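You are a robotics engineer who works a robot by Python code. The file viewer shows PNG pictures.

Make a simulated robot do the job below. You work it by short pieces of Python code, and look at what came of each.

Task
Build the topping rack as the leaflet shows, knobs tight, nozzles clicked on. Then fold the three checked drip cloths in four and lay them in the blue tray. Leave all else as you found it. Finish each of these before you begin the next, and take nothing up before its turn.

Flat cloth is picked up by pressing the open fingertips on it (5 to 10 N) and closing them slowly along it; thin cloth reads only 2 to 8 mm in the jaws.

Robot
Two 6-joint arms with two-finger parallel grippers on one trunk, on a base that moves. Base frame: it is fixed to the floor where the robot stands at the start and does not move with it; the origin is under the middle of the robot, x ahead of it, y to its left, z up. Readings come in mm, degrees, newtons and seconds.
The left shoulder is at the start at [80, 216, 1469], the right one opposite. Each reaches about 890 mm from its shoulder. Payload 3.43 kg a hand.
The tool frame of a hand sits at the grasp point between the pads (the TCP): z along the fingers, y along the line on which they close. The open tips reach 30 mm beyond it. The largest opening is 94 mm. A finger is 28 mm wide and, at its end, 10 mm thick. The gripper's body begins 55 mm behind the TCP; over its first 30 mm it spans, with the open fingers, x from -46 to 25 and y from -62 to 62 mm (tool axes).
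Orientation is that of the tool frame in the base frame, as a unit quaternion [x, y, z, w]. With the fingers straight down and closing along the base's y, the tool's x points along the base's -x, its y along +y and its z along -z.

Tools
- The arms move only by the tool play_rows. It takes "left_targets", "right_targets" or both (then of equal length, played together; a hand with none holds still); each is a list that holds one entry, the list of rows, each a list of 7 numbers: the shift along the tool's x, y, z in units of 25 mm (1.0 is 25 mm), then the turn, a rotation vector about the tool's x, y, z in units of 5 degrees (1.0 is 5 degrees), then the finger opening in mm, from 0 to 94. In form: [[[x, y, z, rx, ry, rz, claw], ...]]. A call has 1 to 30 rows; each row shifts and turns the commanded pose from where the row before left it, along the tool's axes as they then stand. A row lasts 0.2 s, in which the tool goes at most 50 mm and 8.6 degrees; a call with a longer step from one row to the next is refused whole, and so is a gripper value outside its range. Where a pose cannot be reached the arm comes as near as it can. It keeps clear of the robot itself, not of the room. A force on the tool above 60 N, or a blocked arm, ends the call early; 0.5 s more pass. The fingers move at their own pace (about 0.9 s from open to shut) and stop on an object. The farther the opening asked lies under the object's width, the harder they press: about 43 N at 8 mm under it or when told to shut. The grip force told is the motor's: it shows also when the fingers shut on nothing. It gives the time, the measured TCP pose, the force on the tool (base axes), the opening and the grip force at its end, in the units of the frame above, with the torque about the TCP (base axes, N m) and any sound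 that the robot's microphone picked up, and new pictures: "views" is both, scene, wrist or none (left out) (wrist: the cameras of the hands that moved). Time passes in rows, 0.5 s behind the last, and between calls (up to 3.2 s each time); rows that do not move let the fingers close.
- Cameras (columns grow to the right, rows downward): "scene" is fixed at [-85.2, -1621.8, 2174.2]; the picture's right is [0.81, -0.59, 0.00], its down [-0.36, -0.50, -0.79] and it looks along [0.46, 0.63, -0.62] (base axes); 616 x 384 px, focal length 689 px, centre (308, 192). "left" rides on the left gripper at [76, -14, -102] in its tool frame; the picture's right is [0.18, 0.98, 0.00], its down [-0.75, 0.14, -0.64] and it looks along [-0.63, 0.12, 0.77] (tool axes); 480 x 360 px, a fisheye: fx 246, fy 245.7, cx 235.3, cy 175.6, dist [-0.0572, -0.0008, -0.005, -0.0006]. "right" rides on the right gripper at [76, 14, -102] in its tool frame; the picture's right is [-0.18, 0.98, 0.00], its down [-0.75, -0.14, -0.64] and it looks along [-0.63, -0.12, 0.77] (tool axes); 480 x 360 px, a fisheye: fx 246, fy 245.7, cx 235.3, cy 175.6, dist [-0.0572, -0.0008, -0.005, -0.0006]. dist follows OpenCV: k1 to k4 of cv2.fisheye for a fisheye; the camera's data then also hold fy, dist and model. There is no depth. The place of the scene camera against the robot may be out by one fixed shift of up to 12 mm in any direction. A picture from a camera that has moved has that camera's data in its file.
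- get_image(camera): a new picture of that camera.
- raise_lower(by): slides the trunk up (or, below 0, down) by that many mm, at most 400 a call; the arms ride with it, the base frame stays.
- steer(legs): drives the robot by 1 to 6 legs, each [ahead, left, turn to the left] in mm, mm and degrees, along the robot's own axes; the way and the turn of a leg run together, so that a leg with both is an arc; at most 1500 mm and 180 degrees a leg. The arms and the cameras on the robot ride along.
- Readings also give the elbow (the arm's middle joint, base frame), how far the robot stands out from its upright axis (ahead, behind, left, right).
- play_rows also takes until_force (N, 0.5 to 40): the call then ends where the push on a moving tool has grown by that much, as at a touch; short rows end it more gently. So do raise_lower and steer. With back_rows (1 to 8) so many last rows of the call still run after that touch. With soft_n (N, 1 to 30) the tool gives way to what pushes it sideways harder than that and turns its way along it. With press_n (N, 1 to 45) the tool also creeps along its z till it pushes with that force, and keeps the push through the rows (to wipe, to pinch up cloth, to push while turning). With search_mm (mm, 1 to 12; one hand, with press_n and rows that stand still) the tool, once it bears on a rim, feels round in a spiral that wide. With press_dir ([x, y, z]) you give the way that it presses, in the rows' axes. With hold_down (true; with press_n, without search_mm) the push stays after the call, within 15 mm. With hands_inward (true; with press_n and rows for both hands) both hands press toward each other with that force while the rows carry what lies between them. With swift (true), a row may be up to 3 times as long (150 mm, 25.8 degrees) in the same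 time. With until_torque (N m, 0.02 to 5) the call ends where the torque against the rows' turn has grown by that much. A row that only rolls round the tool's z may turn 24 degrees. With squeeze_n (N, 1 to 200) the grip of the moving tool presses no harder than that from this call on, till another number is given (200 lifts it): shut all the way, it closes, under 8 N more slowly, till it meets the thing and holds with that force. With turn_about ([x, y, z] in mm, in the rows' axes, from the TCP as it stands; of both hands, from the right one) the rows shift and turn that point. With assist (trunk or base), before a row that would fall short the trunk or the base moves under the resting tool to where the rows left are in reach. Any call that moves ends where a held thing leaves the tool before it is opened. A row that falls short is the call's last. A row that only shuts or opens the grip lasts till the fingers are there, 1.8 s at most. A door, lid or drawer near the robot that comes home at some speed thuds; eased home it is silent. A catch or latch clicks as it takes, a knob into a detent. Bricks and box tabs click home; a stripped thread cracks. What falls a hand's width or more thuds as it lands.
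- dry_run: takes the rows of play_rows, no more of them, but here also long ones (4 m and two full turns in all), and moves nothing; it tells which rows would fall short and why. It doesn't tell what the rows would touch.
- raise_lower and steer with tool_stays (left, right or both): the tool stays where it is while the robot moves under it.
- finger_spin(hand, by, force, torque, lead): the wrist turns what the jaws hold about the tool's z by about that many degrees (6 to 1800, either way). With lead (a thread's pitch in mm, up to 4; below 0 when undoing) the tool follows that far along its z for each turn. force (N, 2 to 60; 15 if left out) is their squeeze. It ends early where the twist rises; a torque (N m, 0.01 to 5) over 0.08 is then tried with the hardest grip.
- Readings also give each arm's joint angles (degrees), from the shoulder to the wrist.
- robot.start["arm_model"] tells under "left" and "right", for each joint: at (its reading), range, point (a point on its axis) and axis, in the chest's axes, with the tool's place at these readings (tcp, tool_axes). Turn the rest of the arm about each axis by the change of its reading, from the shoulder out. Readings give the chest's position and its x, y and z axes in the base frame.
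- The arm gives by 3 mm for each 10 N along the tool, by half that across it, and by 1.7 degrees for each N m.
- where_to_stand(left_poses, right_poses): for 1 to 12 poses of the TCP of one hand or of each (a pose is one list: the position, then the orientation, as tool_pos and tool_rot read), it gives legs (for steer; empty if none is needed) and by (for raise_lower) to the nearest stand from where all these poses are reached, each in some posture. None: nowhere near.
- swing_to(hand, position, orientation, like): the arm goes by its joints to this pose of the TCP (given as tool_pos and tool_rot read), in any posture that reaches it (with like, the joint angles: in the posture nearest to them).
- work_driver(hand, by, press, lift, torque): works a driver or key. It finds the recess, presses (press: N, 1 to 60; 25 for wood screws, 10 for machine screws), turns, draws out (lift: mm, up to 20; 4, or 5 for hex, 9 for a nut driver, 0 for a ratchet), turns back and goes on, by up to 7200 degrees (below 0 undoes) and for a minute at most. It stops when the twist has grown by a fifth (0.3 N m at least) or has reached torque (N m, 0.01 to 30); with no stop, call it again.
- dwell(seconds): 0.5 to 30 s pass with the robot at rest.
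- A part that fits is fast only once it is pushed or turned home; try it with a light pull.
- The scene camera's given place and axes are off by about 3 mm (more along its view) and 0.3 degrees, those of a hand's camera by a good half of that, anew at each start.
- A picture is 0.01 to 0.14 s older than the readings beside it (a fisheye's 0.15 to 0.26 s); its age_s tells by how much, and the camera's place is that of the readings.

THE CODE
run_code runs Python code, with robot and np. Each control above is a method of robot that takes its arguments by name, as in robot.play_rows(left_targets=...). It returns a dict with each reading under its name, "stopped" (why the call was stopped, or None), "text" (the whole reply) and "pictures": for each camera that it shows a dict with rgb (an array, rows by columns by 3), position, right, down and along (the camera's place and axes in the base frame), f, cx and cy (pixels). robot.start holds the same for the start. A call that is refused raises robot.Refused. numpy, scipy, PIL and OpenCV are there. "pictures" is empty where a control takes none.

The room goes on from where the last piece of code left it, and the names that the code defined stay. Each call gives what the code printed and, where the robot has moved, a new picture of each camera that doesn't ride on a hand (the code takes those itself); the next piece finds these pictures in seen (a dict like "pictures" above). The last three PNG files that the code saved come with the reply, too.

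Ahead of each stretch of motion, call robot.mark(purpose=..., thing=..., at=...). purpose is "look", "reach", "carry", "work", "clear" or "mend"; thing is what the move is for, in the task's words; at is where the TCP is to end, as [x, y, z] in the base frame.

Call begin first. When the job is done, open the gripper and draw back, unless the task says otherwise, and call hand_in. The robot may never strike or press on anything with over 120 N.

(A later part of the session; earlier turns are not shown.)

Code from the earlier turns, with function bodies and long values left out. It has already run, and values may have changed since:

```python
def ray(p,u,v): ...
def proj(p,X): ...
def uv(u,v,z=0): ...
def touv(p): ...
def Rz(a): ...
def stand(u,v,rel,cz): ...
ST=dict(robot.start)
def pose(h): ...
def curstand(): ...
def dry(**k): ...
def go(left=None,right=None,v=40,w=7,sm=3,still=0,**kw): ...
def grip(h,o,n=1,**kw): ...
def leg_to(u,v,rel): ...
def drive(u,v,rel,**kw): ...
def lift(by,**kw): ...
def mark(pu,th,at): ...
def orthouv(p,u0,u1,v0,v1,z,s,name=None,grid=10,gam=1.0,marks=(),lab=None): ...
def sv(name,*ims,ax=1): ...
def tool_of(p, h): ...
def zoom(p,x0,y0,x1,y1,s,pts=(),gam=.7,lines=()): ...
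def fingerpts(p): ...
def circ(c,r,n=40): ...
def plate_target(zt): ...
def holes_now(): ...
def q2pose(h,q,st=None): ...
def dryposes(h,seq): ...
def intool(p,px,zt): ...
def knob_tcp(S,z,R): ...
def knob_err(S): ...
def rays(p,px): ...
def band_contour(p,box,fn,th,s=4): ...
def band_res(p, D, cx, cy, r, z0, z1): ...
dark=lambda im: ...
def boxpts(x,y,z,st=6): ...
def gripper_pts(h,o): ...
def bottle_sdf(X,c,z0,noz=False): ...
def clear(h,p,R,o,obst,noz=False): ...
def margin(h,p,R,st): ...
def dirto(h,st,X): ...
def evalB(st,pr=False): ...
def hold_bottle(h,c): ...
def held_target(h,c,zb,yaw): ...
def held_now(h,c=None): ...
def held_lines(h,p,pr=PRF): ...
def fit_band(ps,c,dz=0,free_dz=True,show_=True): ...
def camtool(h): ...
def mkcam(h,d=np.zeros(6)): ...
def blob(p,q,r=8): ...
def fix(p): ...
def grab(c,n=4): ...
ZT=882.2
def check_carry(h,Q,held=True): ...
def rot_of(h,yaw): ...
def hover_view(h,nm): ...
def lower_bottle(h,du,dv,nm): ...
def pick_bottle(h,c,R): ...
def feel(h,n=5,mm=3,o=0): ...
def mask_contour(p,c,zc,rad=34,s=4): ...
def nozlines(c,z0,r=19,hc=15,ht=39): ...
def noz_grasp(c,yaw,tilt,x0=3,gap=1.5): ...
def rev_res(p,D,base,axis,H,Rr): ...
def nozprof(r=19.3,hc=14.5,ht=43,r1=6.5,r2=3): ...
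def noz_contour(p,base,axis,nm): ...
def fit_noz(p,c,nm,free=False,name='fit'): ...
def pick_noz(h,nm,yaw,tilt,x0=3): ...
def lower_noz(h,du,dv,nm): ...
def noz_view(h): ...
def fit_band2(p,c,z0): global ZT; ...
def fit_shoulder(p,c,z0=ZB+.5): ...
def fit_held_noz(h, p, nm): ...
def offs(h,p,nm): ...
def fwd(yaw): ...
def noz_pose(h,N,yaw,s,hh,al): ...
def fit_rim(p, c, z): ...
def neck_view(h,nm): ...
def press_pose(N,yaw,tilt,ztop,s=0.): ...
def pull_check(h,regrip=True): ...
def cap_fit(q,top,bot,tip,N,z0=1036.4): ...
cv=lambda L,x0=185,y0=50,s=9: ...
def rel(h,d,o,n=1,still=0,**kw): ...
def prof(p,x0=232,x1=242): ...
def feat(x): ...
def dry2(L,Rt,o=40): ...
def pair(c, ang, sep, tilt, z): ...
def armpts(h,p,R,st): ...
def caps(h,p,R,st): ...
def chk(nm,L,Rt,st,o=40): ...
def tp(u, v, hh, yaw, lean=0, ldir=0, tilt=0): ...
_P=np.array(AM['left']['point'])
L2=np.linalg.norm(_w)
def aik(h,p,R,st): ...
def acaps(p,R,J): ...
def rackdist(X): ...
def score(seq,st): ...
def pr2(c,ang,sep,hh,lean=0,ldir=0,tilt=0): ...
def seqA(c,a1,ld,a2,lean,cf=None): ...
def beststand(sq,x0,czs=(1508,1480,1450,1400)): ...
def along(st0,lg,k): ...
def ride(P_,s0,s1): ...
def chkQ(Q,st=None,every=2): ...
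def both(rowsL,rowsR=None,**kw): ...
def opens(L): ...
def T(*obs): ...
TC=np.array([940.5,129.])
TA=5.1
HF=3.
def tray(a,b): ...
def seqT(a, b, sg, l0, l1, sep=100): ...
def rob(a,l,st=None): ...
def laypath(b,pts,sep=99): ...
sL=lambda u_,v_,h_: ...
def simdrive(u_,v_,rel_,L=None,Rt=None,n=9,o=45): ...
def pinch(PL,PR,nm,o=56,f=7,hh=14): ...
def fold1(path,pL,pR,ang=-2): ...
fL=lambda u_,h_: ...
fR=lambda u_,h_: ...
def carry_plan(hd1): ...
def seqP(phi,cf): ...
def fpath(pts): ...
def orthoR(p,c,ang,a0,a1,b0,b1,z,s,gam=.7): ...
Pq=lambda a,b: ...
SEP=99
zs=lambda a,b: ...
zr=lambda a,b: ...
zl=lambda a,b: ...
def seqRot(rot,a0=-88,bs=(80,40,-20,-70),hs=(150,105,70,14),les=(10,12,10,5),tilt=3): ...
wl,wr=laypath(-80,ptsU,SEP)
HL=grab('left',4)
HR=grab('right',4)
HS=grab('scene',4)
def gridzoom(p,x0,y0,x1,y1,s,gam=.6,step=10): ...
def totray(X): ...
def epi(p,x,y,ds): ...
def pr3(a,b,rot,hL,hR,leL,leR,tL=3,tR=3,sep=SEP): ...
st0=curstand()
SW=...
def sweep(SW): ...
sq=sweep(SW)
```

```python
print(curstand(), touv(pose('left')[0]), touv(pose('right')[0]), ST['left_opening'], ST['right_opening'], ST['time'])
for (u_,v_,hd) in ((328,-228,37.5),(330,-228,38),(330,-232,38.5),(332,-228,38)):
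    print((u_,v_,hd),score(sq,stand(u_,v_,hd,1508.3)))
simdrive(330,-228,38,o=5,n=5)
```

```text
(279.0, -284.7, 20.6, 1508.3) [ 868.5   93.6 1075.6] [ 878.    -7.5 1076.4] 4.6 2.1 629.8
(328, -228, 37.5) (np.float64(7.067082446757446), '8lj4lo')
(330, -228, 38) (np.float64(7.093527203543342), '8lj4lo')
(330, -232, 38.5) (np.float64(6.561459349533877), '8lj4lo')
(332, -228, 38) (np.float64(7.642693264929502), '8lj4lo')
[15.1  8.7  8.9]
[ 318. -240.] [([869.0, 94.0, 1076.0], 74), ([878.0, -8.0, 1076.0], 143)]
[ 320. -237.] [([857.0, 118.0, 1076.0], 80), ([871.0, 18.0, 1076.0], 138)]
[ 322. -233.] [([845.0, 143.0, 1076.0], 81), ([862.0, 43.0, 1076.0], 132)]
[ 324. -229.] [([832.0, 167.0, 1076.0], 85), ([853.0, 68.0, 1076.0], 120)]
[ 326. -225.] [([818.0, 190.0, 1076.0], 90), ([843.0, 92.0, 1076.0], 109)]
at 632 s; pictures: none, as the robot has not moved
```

```python
st0=curstand(); tgt=(332,-229,37.5); st1=along(st0,leg_to(*tgt),1)
L1,R1=ride(pose('left'),st0,st1),ride(pose('right'),st0,st1)
print('after drive',totray(L1[0]+L1[1][:,2]*30).round(),totray(R1[0]+R1[1][:,2]*30).round())
TURN=[(40,-95,30,163,165,29,31,30),(62,-84,55,158,163,26,31,30)]
ALL=TURN+SW
sqa=[(L1,R1)]+sweep(ALL)
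for i,s in enumerate(sqa): print(i,score([s],st1), 'gg',round(np.linalg.norm((gripper_pts('left',5)[::3]@s[0][1].T+s[0][0])[:,None]-(gripper_pts('right',5)[::3]@s[1][1].T+s[1][0]),axis=2).min()))
wl=[(*ride(s[0],st1,st0),0,w[-1]) for s,w in zip(sqa[1:],ALL)]; wr=[(*ride(s[1],st1,st0),0,w[-1]) for s,w in zip(sqa[1:],ALL)]
Q=dry(left=wl,right=wr,sm=2)
```

```text
after drive [-96.  67. 165.] [-81. -31. 165.]
Traceback (most recent call last):
  File "code229", line 7, in <module>
    for i,s in enumerate(sqa): print(i,score([s],st1), 'gg',round(np.linalg.norm((gripper_pts('left',5)[::3]@s[0][1].T+s[0][0])[:,None]-(gripper_pts('right',5)[::3]@s[1][1].T+s[1][0]),axis=2).min()))
                                       ~~~~~^^^^^^^^^
  File "code147", line 32, in score
    q,ov,J=aik(hh,*P_,st); X,r=acaps(*P_,J); C.append((X,r))
           ~~~^^^^^^^^^^^
  File "code147", line 6, in aik
    W=p-205*R[:,2]; w=W-sh; az=np.arctan2(w[1],w[0]); r=np.hypot(*w[:2]); d=np.linalg.norm(w); over=max(0,d-(L1+L2-.1)); d-=over
                                                                                                             ~~^~~
ValueError: setting an array element with a sequence. The requested array has an inhomogeneous shape after 2 dimensions. The detected shape was (2, 3) + inhomogeneous part.
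at 632 s; pictures: none, as the robot has not moved
```

```python
import linecache,re
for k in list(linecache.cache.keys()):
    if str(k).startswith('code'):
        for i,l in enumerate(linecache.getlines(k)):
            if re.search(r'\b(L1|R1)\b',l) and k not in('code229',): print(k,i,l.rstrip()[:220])
print(L2)
```

```text
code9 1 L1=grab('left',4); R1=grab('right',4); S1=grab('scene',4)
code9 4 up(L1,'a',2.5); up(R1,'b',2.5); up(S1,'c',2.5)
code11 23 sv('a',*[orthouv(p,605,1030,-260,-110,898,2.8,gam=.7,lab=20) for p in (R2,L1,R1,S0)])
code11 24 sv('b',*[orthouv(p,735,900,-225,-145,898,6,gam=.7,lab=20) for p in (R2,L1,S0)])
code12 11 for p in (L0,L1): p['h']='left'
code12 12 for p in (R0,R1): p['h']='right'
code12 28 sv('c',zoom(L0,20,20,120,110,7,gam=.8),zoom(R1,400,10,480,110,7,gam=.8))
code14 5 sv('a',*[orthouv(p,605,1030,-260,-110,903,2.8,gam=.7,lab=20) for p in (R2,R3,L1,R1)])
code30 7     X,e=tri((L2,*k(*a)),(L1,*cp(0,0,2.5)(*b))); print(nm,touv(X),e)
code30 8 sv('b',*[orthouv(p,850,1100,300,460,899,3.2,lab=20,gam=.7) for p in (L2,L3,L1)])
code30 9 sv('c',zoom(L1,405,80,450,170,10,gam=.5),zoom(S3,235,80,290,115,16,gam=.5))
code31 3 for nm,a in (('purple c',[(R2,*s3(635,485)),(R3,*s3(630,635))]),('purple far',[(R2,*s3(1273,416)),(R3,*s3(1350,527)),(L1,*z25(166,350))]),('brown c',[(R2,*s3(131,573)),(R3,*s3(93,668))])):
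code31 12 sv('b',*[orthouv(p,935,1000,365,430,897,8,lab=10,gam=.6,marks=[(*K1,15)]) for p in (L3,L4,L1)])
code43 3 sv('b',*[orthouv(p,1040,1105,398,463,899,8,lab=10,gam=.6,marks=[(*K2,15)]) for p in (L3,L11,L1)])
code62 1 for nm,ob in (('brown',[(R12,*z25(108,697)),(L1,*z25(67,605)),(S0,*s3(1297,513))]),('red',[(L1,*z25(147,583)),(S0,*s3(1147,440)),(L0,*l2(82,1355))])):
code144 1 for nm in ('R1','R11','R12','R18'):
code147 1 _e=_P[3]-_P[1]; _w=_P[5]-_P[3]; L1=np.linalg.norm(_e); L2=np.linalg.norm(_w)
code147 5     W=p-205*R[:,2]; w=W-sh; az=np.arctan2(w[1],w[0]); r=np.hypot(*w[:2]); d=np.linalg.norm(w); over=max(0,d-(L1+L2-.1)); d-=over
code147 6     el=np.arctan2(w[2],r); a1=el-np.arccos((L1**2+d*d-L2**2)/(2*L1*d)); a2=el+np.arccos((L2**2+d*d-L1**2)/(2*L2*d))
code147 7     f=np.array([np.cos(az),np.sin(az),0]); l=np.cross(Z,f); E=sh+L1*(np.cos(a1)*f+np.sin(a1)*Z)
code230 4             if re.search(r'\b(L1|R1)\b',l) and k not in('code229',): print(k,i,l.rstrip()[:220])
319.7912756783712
at 632 s; pictures: none, as the robot has not moved
```

```python
L1=np.linalg.norm(_P[3]-_P[1]); print(L1,L2, score(sq,stand(330,-228,38,1508.3)))
PLd,PRd=ride(pose('left'),st0,st1),ride(pose('right'),st0,st1)
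sqa=[(PLd,PRd)]+sweep(ALL)
def gg(s,o=5): return round(np.linalg.norm((gripper_pts('left',o)[::3]@s[0][1].T+s[0][0])[:,None]-(gripper_pts('right',o)[::3]@s[1][1].T+s[1][0]),axis=2).min())
for i,s in enumerate(sqa): print(i,score([s],st1), 'gg',gg(s))
wl=[(*ride(s[0],st1,st0),0,w[-1]) for s,w in zip(sqa[1:],ALL)]; wr=[(*ride(s[1],st1,st0),0,w[-1]) for s,w in zip(sqa[1:],ALL)]
Q=dry(left=wl,right=wr,sm=2)
```

```text
364.26586444518784 319.7912756783712 (np.float64(7.093527203543342), '8lj4lo')
0 (np.float64(14.465314066439376), '0arms') gg 12
1 (np.float64(14.866733103658774), '0arms') gg 14
2 (np.float64(15.08066396632966), '0arms') gg 13
3 (np.float64(11.4989757474969), '0arms') gg 14
4 (np.float64(7.962347352998805), '0rj4lo') gg 15
5 (np.float64(9.401441575645364), '0arms') gg 15
6 (np.float64(8.916325862989218), '0arms') gg 15
7 (np.float64(10.265474114491887), '0arms') gg 13
8 (np.float64(12.73008452211836), '0arms') gg 14
9 (np.float64(9.746538539879879), '0lj4lo') gg 13
10 (np.float64(8.12809761188183), '0lj4lo') gg 13
11 (np.float64(6.994537387722524), '0lj4lo') gg 14
rows 30
every row is in reach
at 632 s; pictures: scene
```

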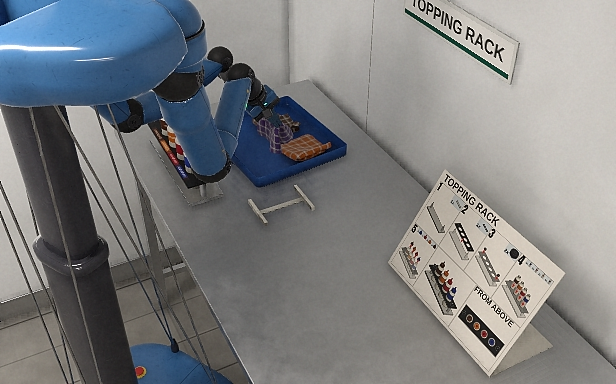

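```python
mark('mend','purple checked drip cloth',PLd[0])
r=drive(*tgt)
print(curstand())
for h in ('left','right'):
    p,R=pose(h); print(h,totray(p+R[:,2]*30).round(1))
SW=[(85,-77,80,140,150,24,30,22),(80,-78,83,98,111,24,30,16),(60,-79,84,89,104,22,29,11),(25,-81,85,83,98,19,27,14),(-10,-82,86,70,82,14,24,16),(-40,-83,86,50,56,9,21,16),(-68,-84,87,28,30,5,18,16),(-95,-85,87,18,18,3,15,16),(-128,-86,87,14,14,2,13,10)]
ALL=TURN+SW; sqa=sweep(ALL)
wl=[(*s[0],0,w[-1]) for s,w in zip(sqa,ALL)]; wr=[(*s[1],0,w[-1]) for s,w in zip(sqa,ALL)]
Q=dry(left=wl,right=wr,sm=2); chkQ(Q)
H2L=grab('left',3); H2R=grab('right',3)
sv('a',zoom(H2L,0,0,480,360,2),zoom(H2R,0,0,480,360,2))
```

```text
t 634.1 stopped: None | chest z 1508.2
  left uv [ 824.6  186.2 1075. ] tool_pos=[843.1, 62.3, 1075.0] force=[0.3, -1.1, 1.3] moment=[0.24, -0.15, -0.09] opening=4.6 grasp_force=8.7 joint angles=[-16.3, 23.4, 0.0, 84.3, 7.0, -77.5, -98.2]
  right uv [ 848.    87.8 1075.3] tool_pos=[851.7, -38.5, 1075.3] force=[-1.1, 2.5, -1.3] moment=[-0.17, -0.39, 0.13] opening=2.1 grasp_force=40.5 joint angles=[-23.2, 18.5, 0.0, 91.9, -19.9, -86.7, -47.0]
  >> stops so far: 1
base uv [ 327.3 -224.7] rel 37.1
(291.3, -268.8, 28.6, 1508.2)
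left [-94.9  67.9 164.1]
right [-80.9 -29.2 164.3]
rows 30
every row is in reach
margin (np.float64(7.699701474584948), '29arms') gripper-obst [ 45. 116.] gripper-gripper 9
at 636 s; pictures: scene, a.png
```

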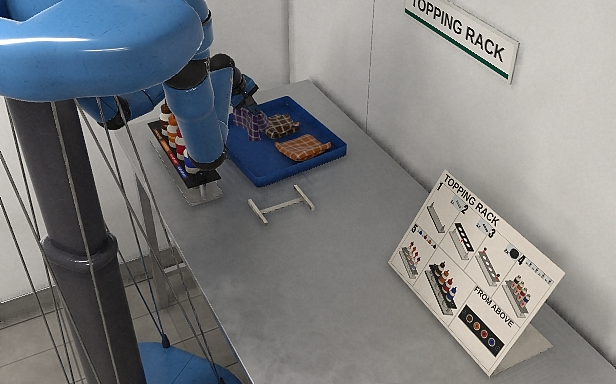

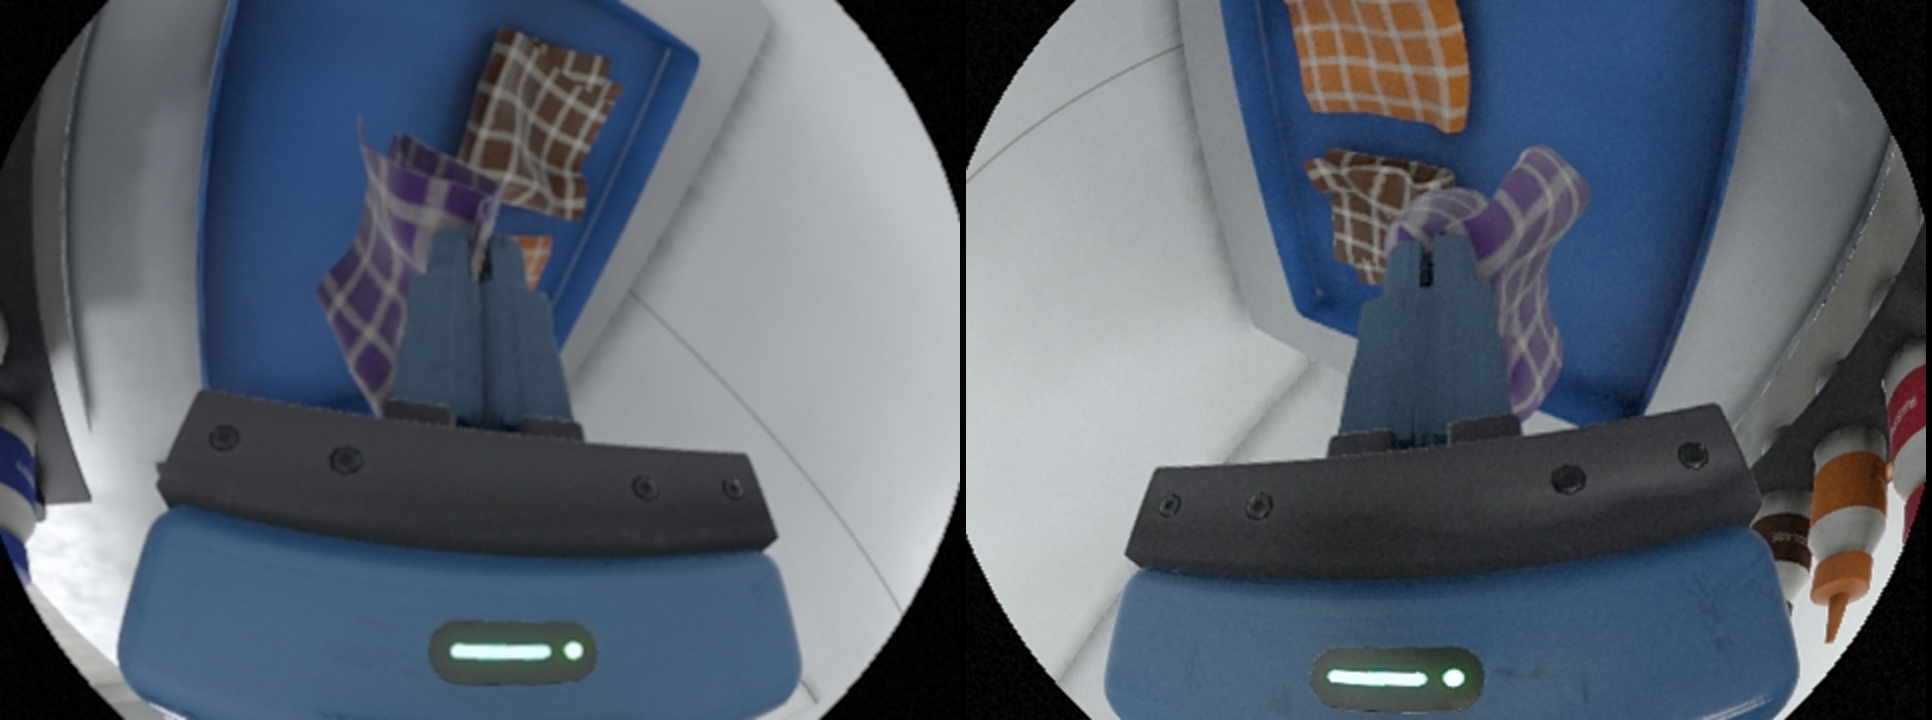

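```python
mark('mend','purple checked drip cloth',wl[-1][0])
r=go(left=wl,right=wr,sm=2)
DL=grab('left',4); DR=grab('right',4); DS=grab('scene',4)
for h in ('left','right'):
    p,R=pose(h); print(h,totray(p+R[:,2]*30).round(1))
sv('a',zoom(DL,0,0,480,360,2),zoom(DR,0,0,480,360,2))
sv('b',orthoR(DL,TC,TA,-190,40,-190,40,ZT+8,4,.6),orthoR(DR,TC,TA,-190,40,-190,40,ZT+8,4,.6))
q=proj(DS,uv(*tray(-60,-60),ZT)); x,y=int(q[0]),int(q[1])
sv('c',zoom(DS,x-80,y-60,x+80,y+50,8))
```

```text
t 642.5 stopped: None | chest z 1508.3
  left uv [815.8 -11.2 930.1] tool_pos=[805.2, -131.7, 930.1] force=[-2.6, -0.4, -0.3] moment=[0.23, -0.72, -0.17] opening=4.4 grasp_force=6.8 joint angles=[-38.7, 35.5, 0.0, 42.9, -2.5, -75.5, 4.2]
  right uv [917.5 -13.3 928.6] tool_pos=[905.5, -148.8, 928.6] force=[-1.7, 1.2, 0.3] moment=[-0.2, 0.05, 0.01] opening=2.0 grasp_force=40.6 joint angles=[1.8, 25.1, 0.0, 59.3, 12.8, -79.7, -148.6]
  >> left joints allow a turn about the tool's z of: [170.0, -130.0] | right joints allow a turn about the tool's z of: [170.0, -20.0] | stops so far: 1
left [-135.  -127.5   15. ]
right [ -36.6 -132.8   14.2]
at 643 s; pictures: scene, a.png, b.png, c.png
```

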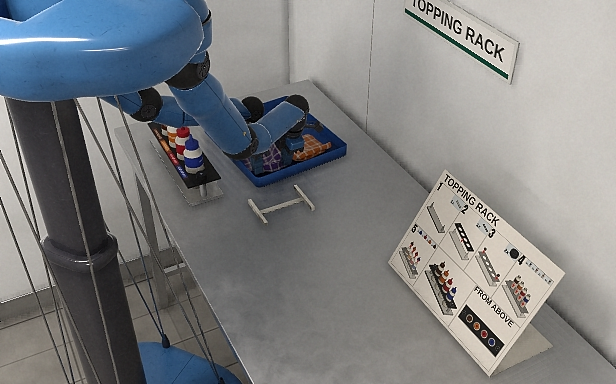

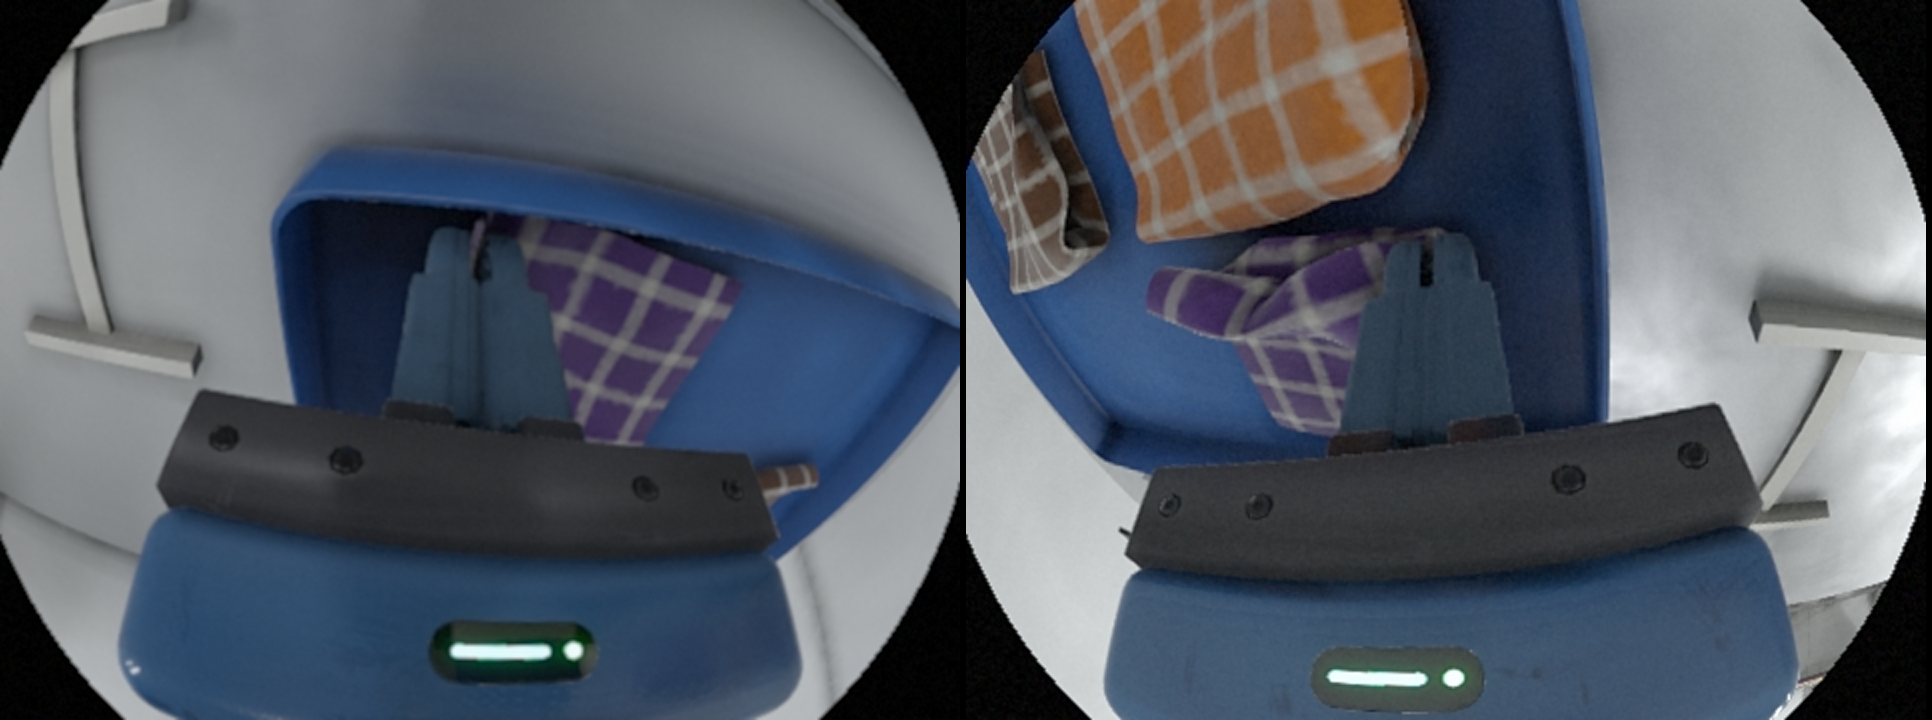

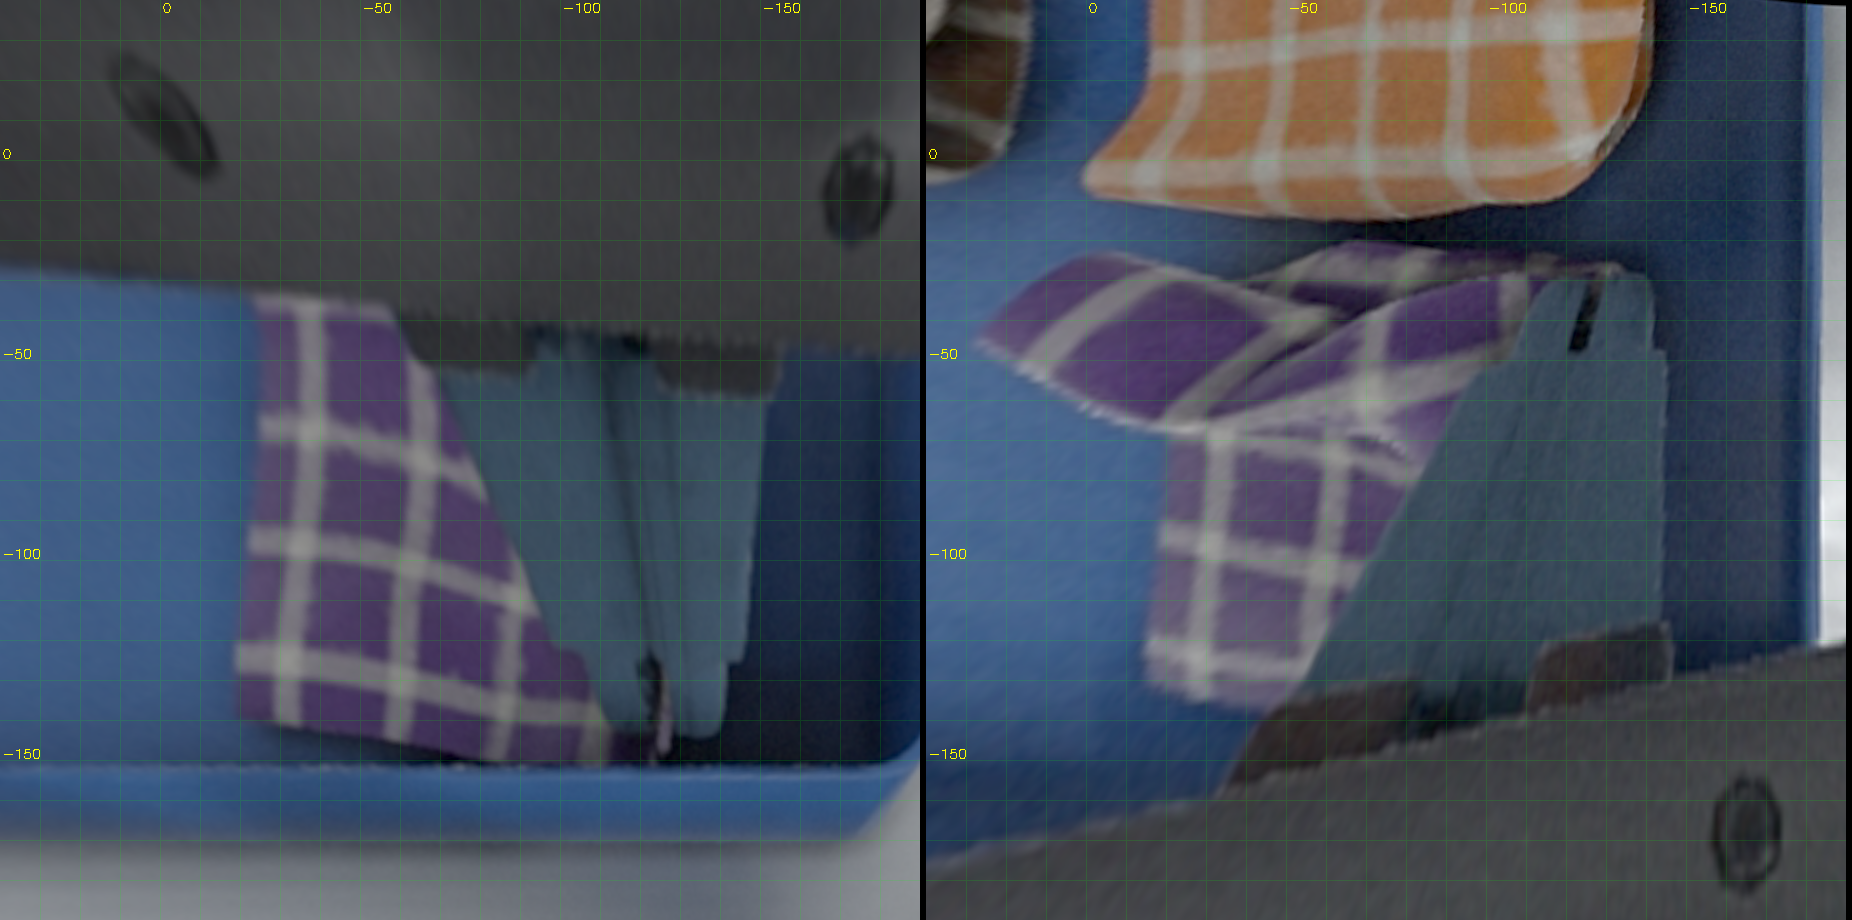

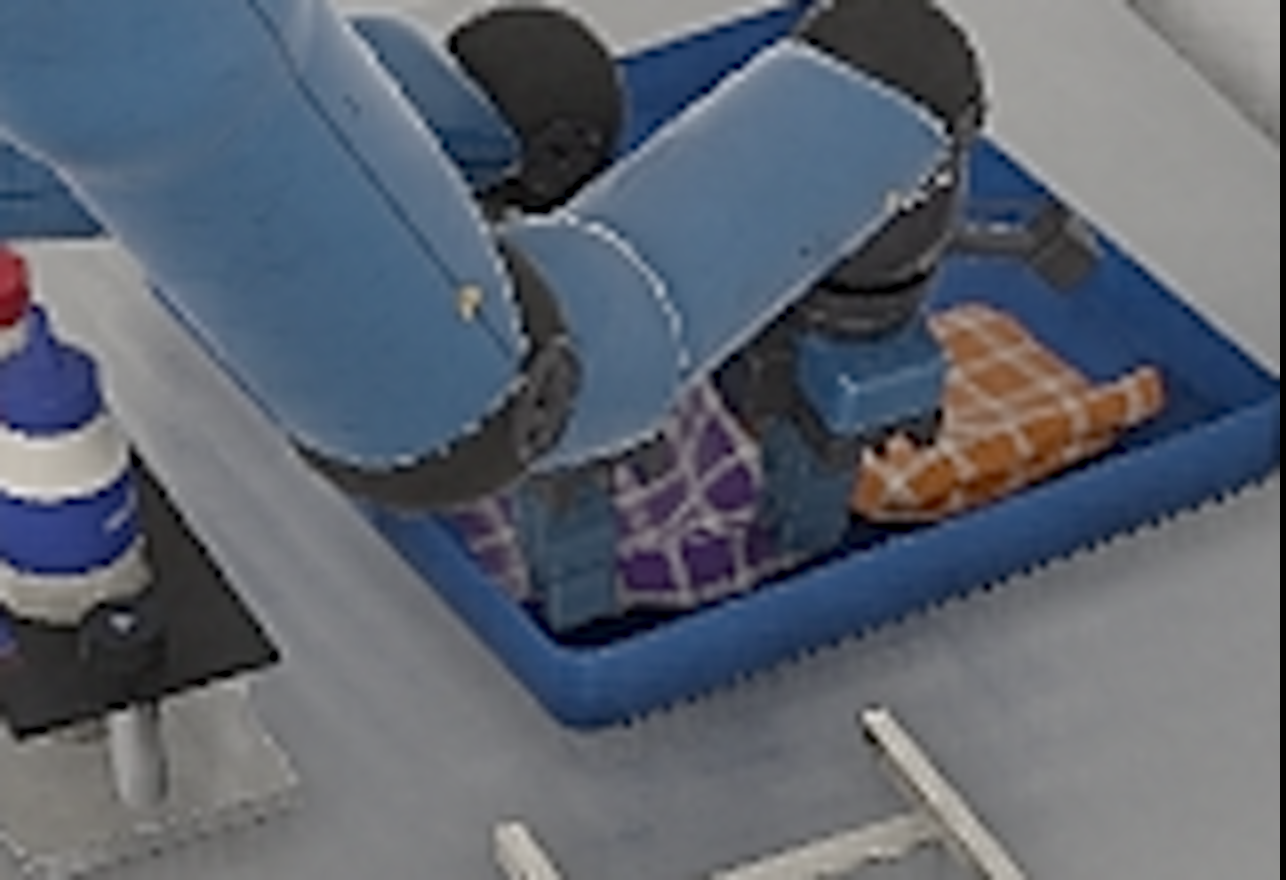

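```python
DL=grab('left',5); DR=grab('right',5); DS=grab('scene',5)
sv('a',gridzoom(DR,70,95,260,230,8,gam=.55))
sv('b',gridzoom(DL,220,90,400,235,8,gam=.55))
for nm,(x,y) in dict(end=(91,152),end2=(97,134),kink=(133,169)).items():
    print(nm)
    for X in epi(DR,x,y,np.arange(140,230,12)):
        print('   ',totray(X).round(),'L',proj(DL,X).round(),'S',proj(DS,X).round(1))
sv('c',gridzoom(DS,235,130,305,185,16))
```

```text
end
    [ -4. -68.  63.] L [280. 287.] S [282.4 135.9]
    [ -8. -58.  57.] L [290. 279.] S [279.8 136.5]
    [-12. -49.  51.] L [299. 272.] S [277.3 137.1]
    [-16. -39.  44.] L [308. 264.] S [274.8 137.7]
    [-20. -29.  38.] L [317. 257.] S [272.3 138.2]
    [-24. -20.  32.] L [326. 250.] S [269.8 138.8]
    [-28. -10.  26.] L [334. 242.] S [267.4 139.3]
    [-32.  -1.  20.] L [342. 235.] S [264.9 139.9]
end2
    [  2. -71.  55.] L [274. 282.] S [284.5 137.9]
    [ -1. -61.  48.] L [284. 274.] S [282.2 138.6]
    [ -5. -52.  41.] L [292. 267.] S [279.8 139.4]
    [ -8. -43.  34.] L [301. 259.] S [277.5 140.1]
    [-12. -34.  28.] L [309. 252.] S [275.2 140.8]
    [-15. -24.  21.] L [317. 245.] S [272.9 141.5]
    [-19. -15.  14.] L [324. 238.] S [270.6 142.2]
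    [-22.  -6.   7.] L [331. 231.] S [268.3 142.9]
kink
    [-24. -84.  56.] L [268. 273.] S [279.7 142.1]
    [-30. -76.  49.] L [278. 263.] S [276.9 143.2]
    [-35. -68.  42.] L [287. 254.] S [274.1 144.2]
    [-41. -60.  35.] L [297. 244.] S [271.4 145.3]
    [-47. -51.  29.] L [306. 235.] S [268.6 146.4]
    [-53. -43.  22.] L [314. 225.] S [265.9 147.4]
    [-58. -35.  15.] L [323. 216.] S [263.2 148.5]
    [-64. -27.   9.] L [331. 207.] S [260.5 149.6]
at 643 s; pictures: a.png, b.png, c.png
```

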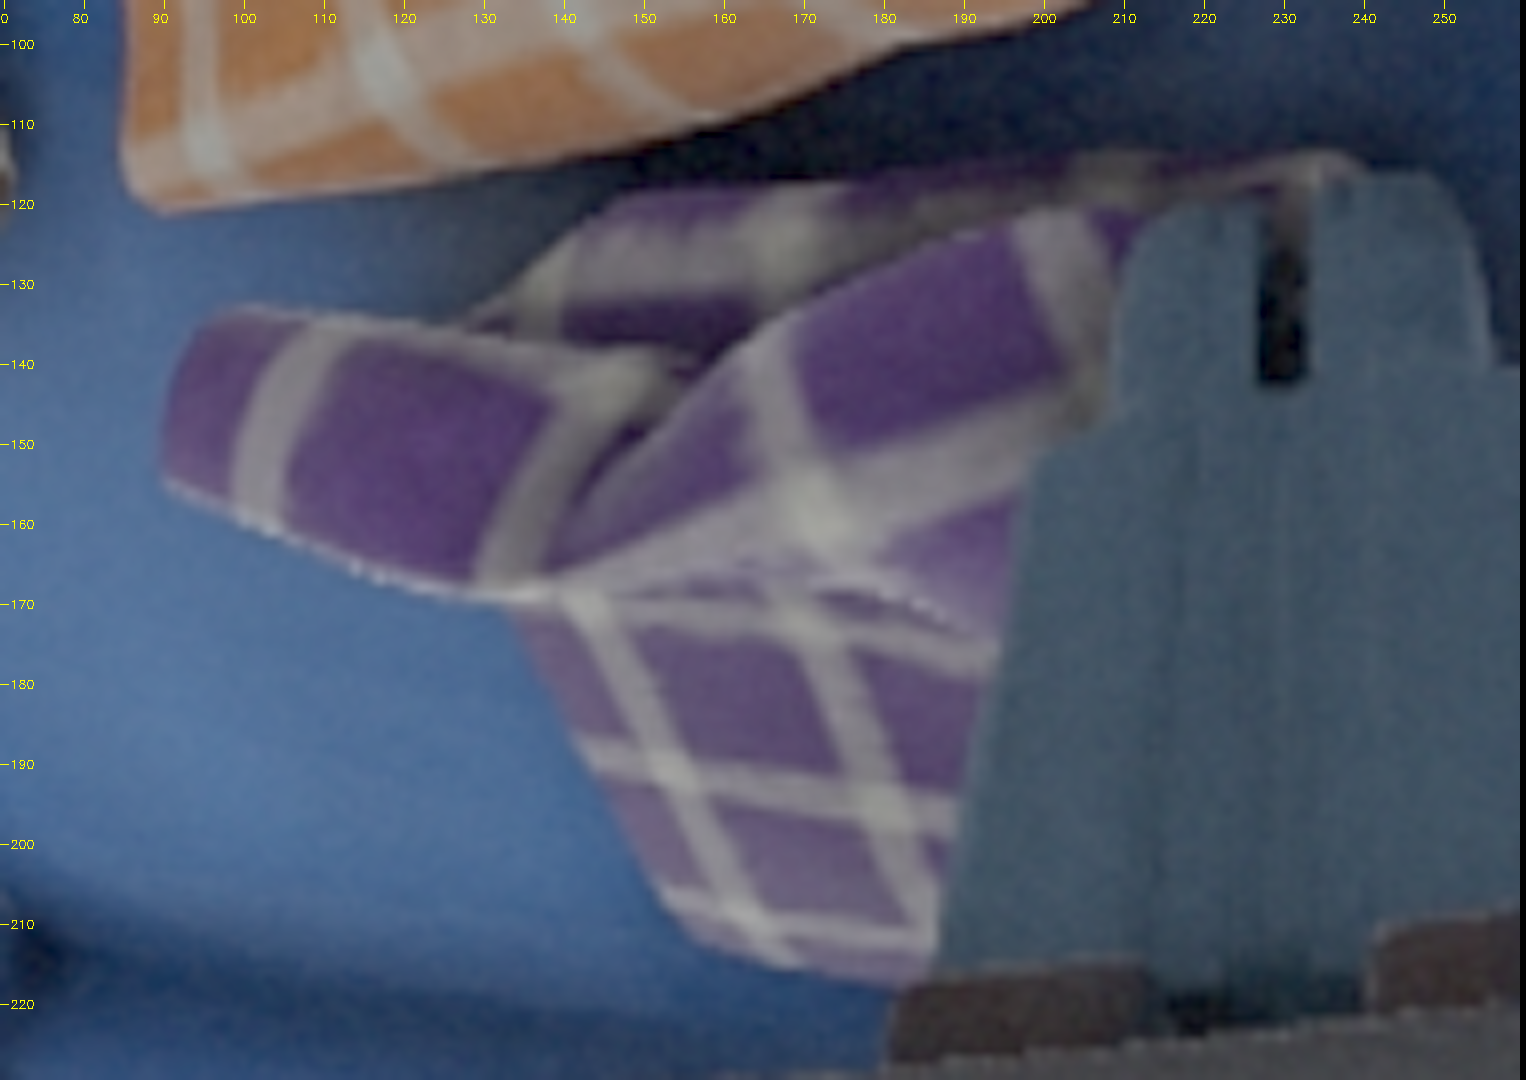

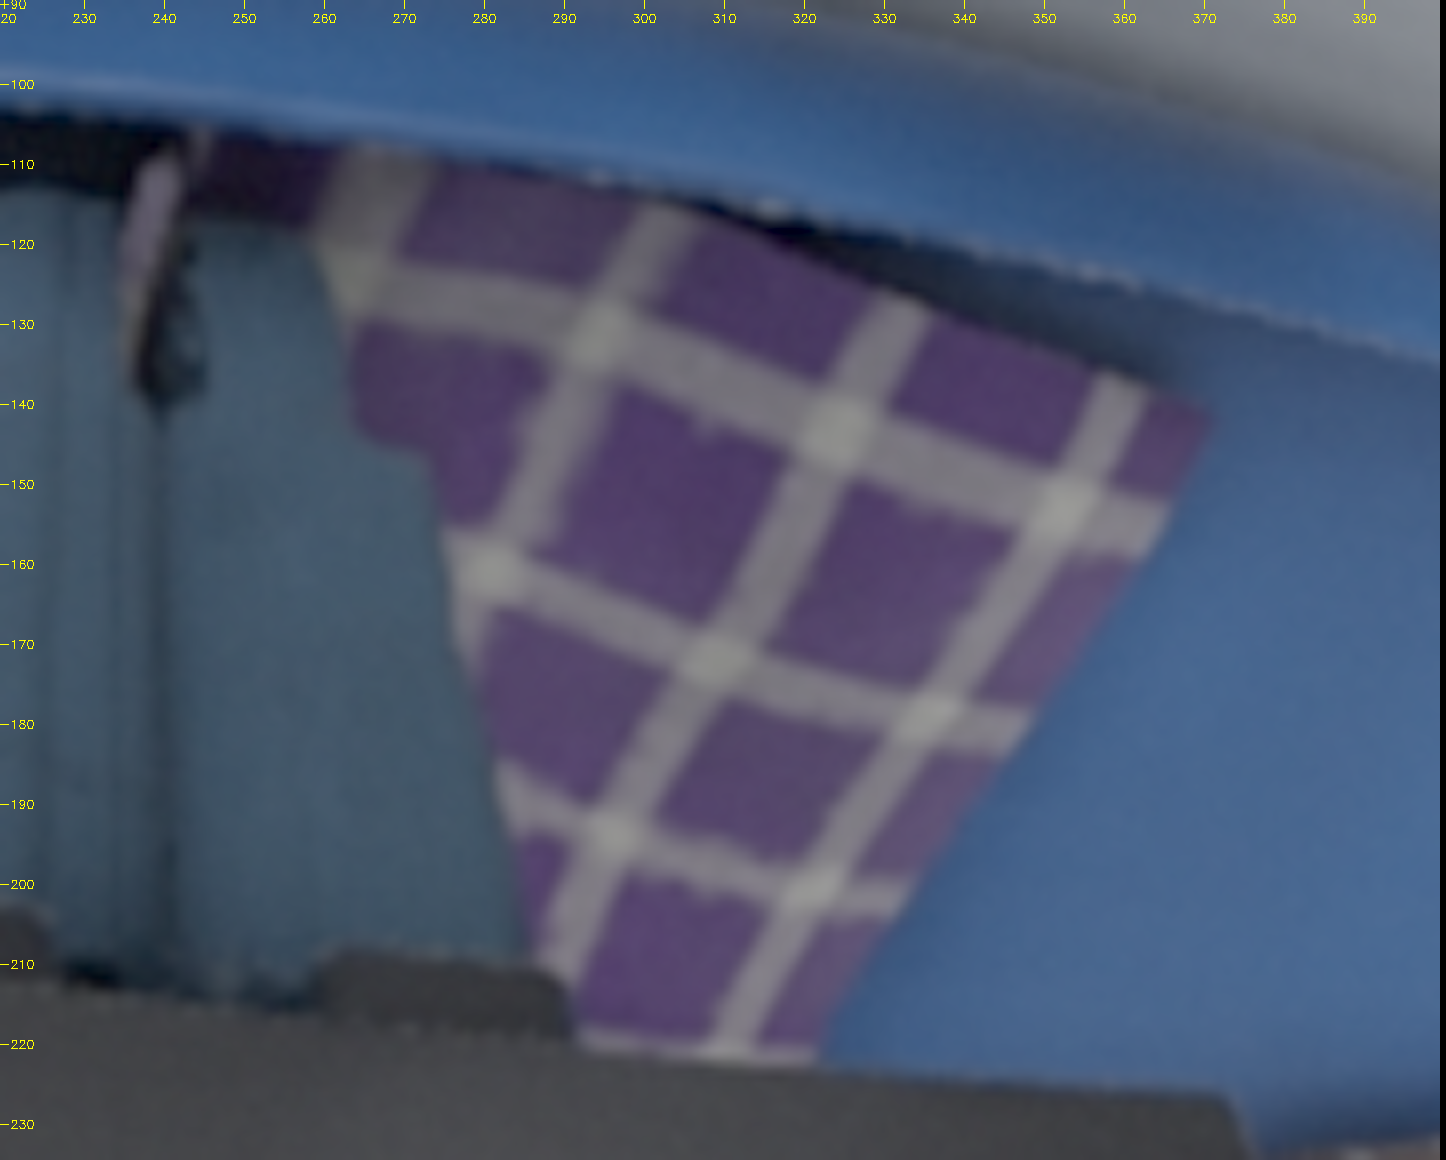

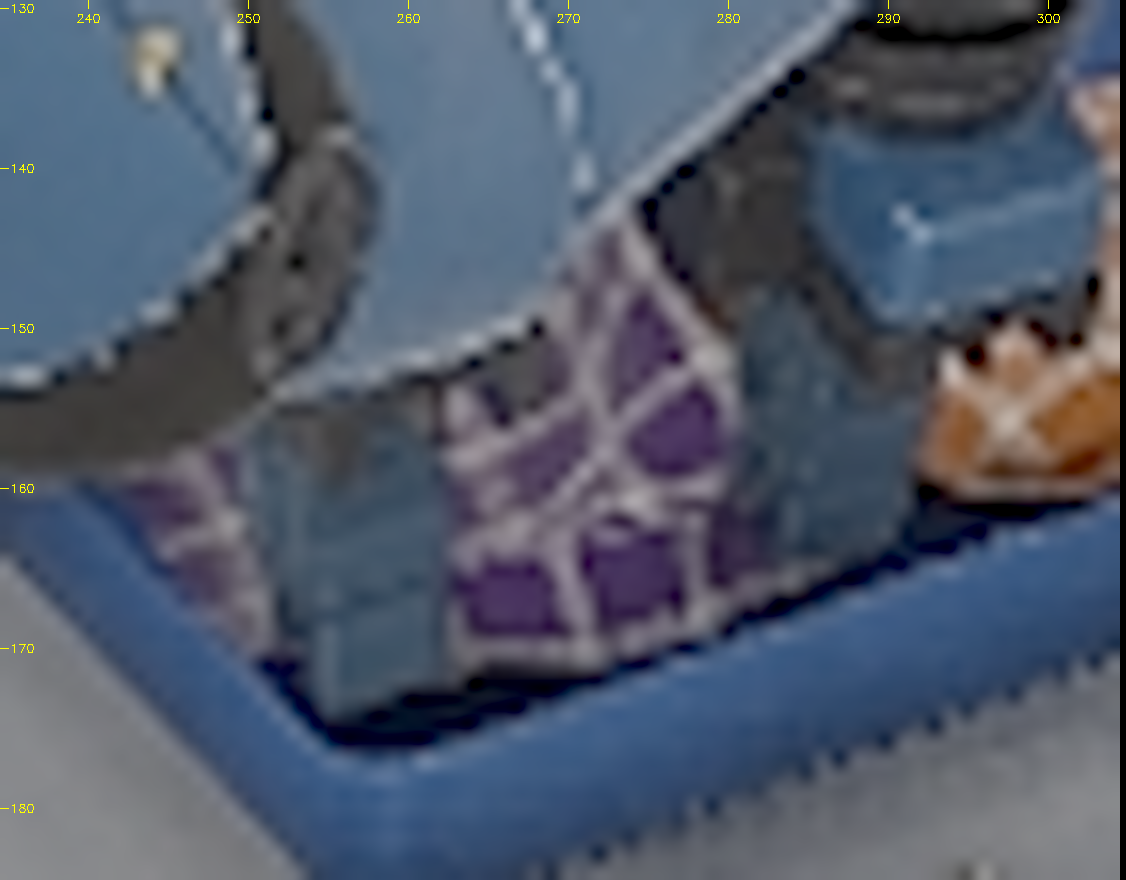

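```python
UP=[(-133,-86,87,34,34,2,13,34,10),(-128,-86,85,100,100,4,15,40,25),(-105,-84,80,140,140,8,18,40,25)]
sU=[pr3(a_,b_,ro,hL,hR,lL,lR,sep=SEP+2) for b_,a_,ro,hL,hR,lL,lR,o_,sp in UP]
wl=[(*s[0],w[-2],w[-1]) for s,w in zip(sU,UP)]; wr=[(*s[1],w[-2],w[-1]) for s,w in zip(sU,UP)]
Q=dry(left=wl,right=wr,sm=2); chkQ(Q)
mark('clear','purple checked drip cloth',wl[-1][0])
r=both(opens([28,28]))
r=go(left=wl,right=wr,sm=2,still=2)
EL=grab('left',4); ER=grab('right',4); ES=grab('scene',4)
sv('a',zoom(EL,0,0,480,360,2),zoom(ER,0,0,480,360,2))
sv('b',orthoR(EL,TC,TA,-190,40,-190,40,ZT+10,4,.6),orthoR(ER,TC,TA,-190,40,-190,40,ZT+10,4,.6))
q=proj(ES,uv(*tray(-60,-60),ZT)); x,y=int(q[0]),int(q[1])
sv('c',zoom(ES,x-70,y-60,x+90,y+50,8))
```

```text
rows 8
every row is in reach
margin (np.float64(7.562090930874973), '0arms') gripper-obst [ 51. 185.] gripper-gripper 13
t 643.7 stopped: None | chest z 1508.3
  left uv [815.9 -11.1 929.8] tool_pos=[805.3, -131.6, 929.8] force=[-1.9, -1.0, 1.1] moment=[0.33, -0.52, -0.11] opening=28.4 grasp_force=0.1 joint angles=[-38.6, 35.6, 0.0, 42.8, -2.5, -75.3, 4.2]
  right uv [917.5 -13.  929.5] tool_pos=[905.5, -148.5, 929.5] force=[-0.8, 0.8, -0.4] moment=[-0.18, 0.02, -0.09] opening=28.0 grasp_force=0.0 joint angles=[1.8, 25.2, 0.0, 59.4, 12.8, -79.8, -148.6]
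  >> left joints allow a turn about the tool's z of: [170.0, -130.0] | right joints allow a turn about the tool's z of: [170.0, -20.0] | stops so far: 1
t 645.8 stopped: None | chest z 1508.3
  left uv [ 813.8   17.9 1055.4] tool_pos=[807.5, -102.6, 1055.4] force=[-3.4, -1.0, -1.2] moment=[0.3, -0.65, -0.21] opening=39.4 grasp_force=0.2 joint angles=[-37.5, 31.8, 0.0, 71.7, -7.6, -99.8, -6.5]
  right uv [ 917.     2.7 1053.3] tool_pos=[907.3, -132.9, 1053.3] force=[0.4, -1.2, -2.0] moment=[0.14, 0.07, 0.07] opening=40.0 grasp_force=0.1 joint angles=[1.6, 23.8, 0.0, 83.1, 15.9, -97.3, -136.8]
  >> left joints allow a turn about the tool's z of: [160.0, -170.0] | right joints allow a turn about the tool's z of: [300.0, -30.0] | stops so far: 1
at 646 s; pictures: scene, a.png, b.png, c.png
```

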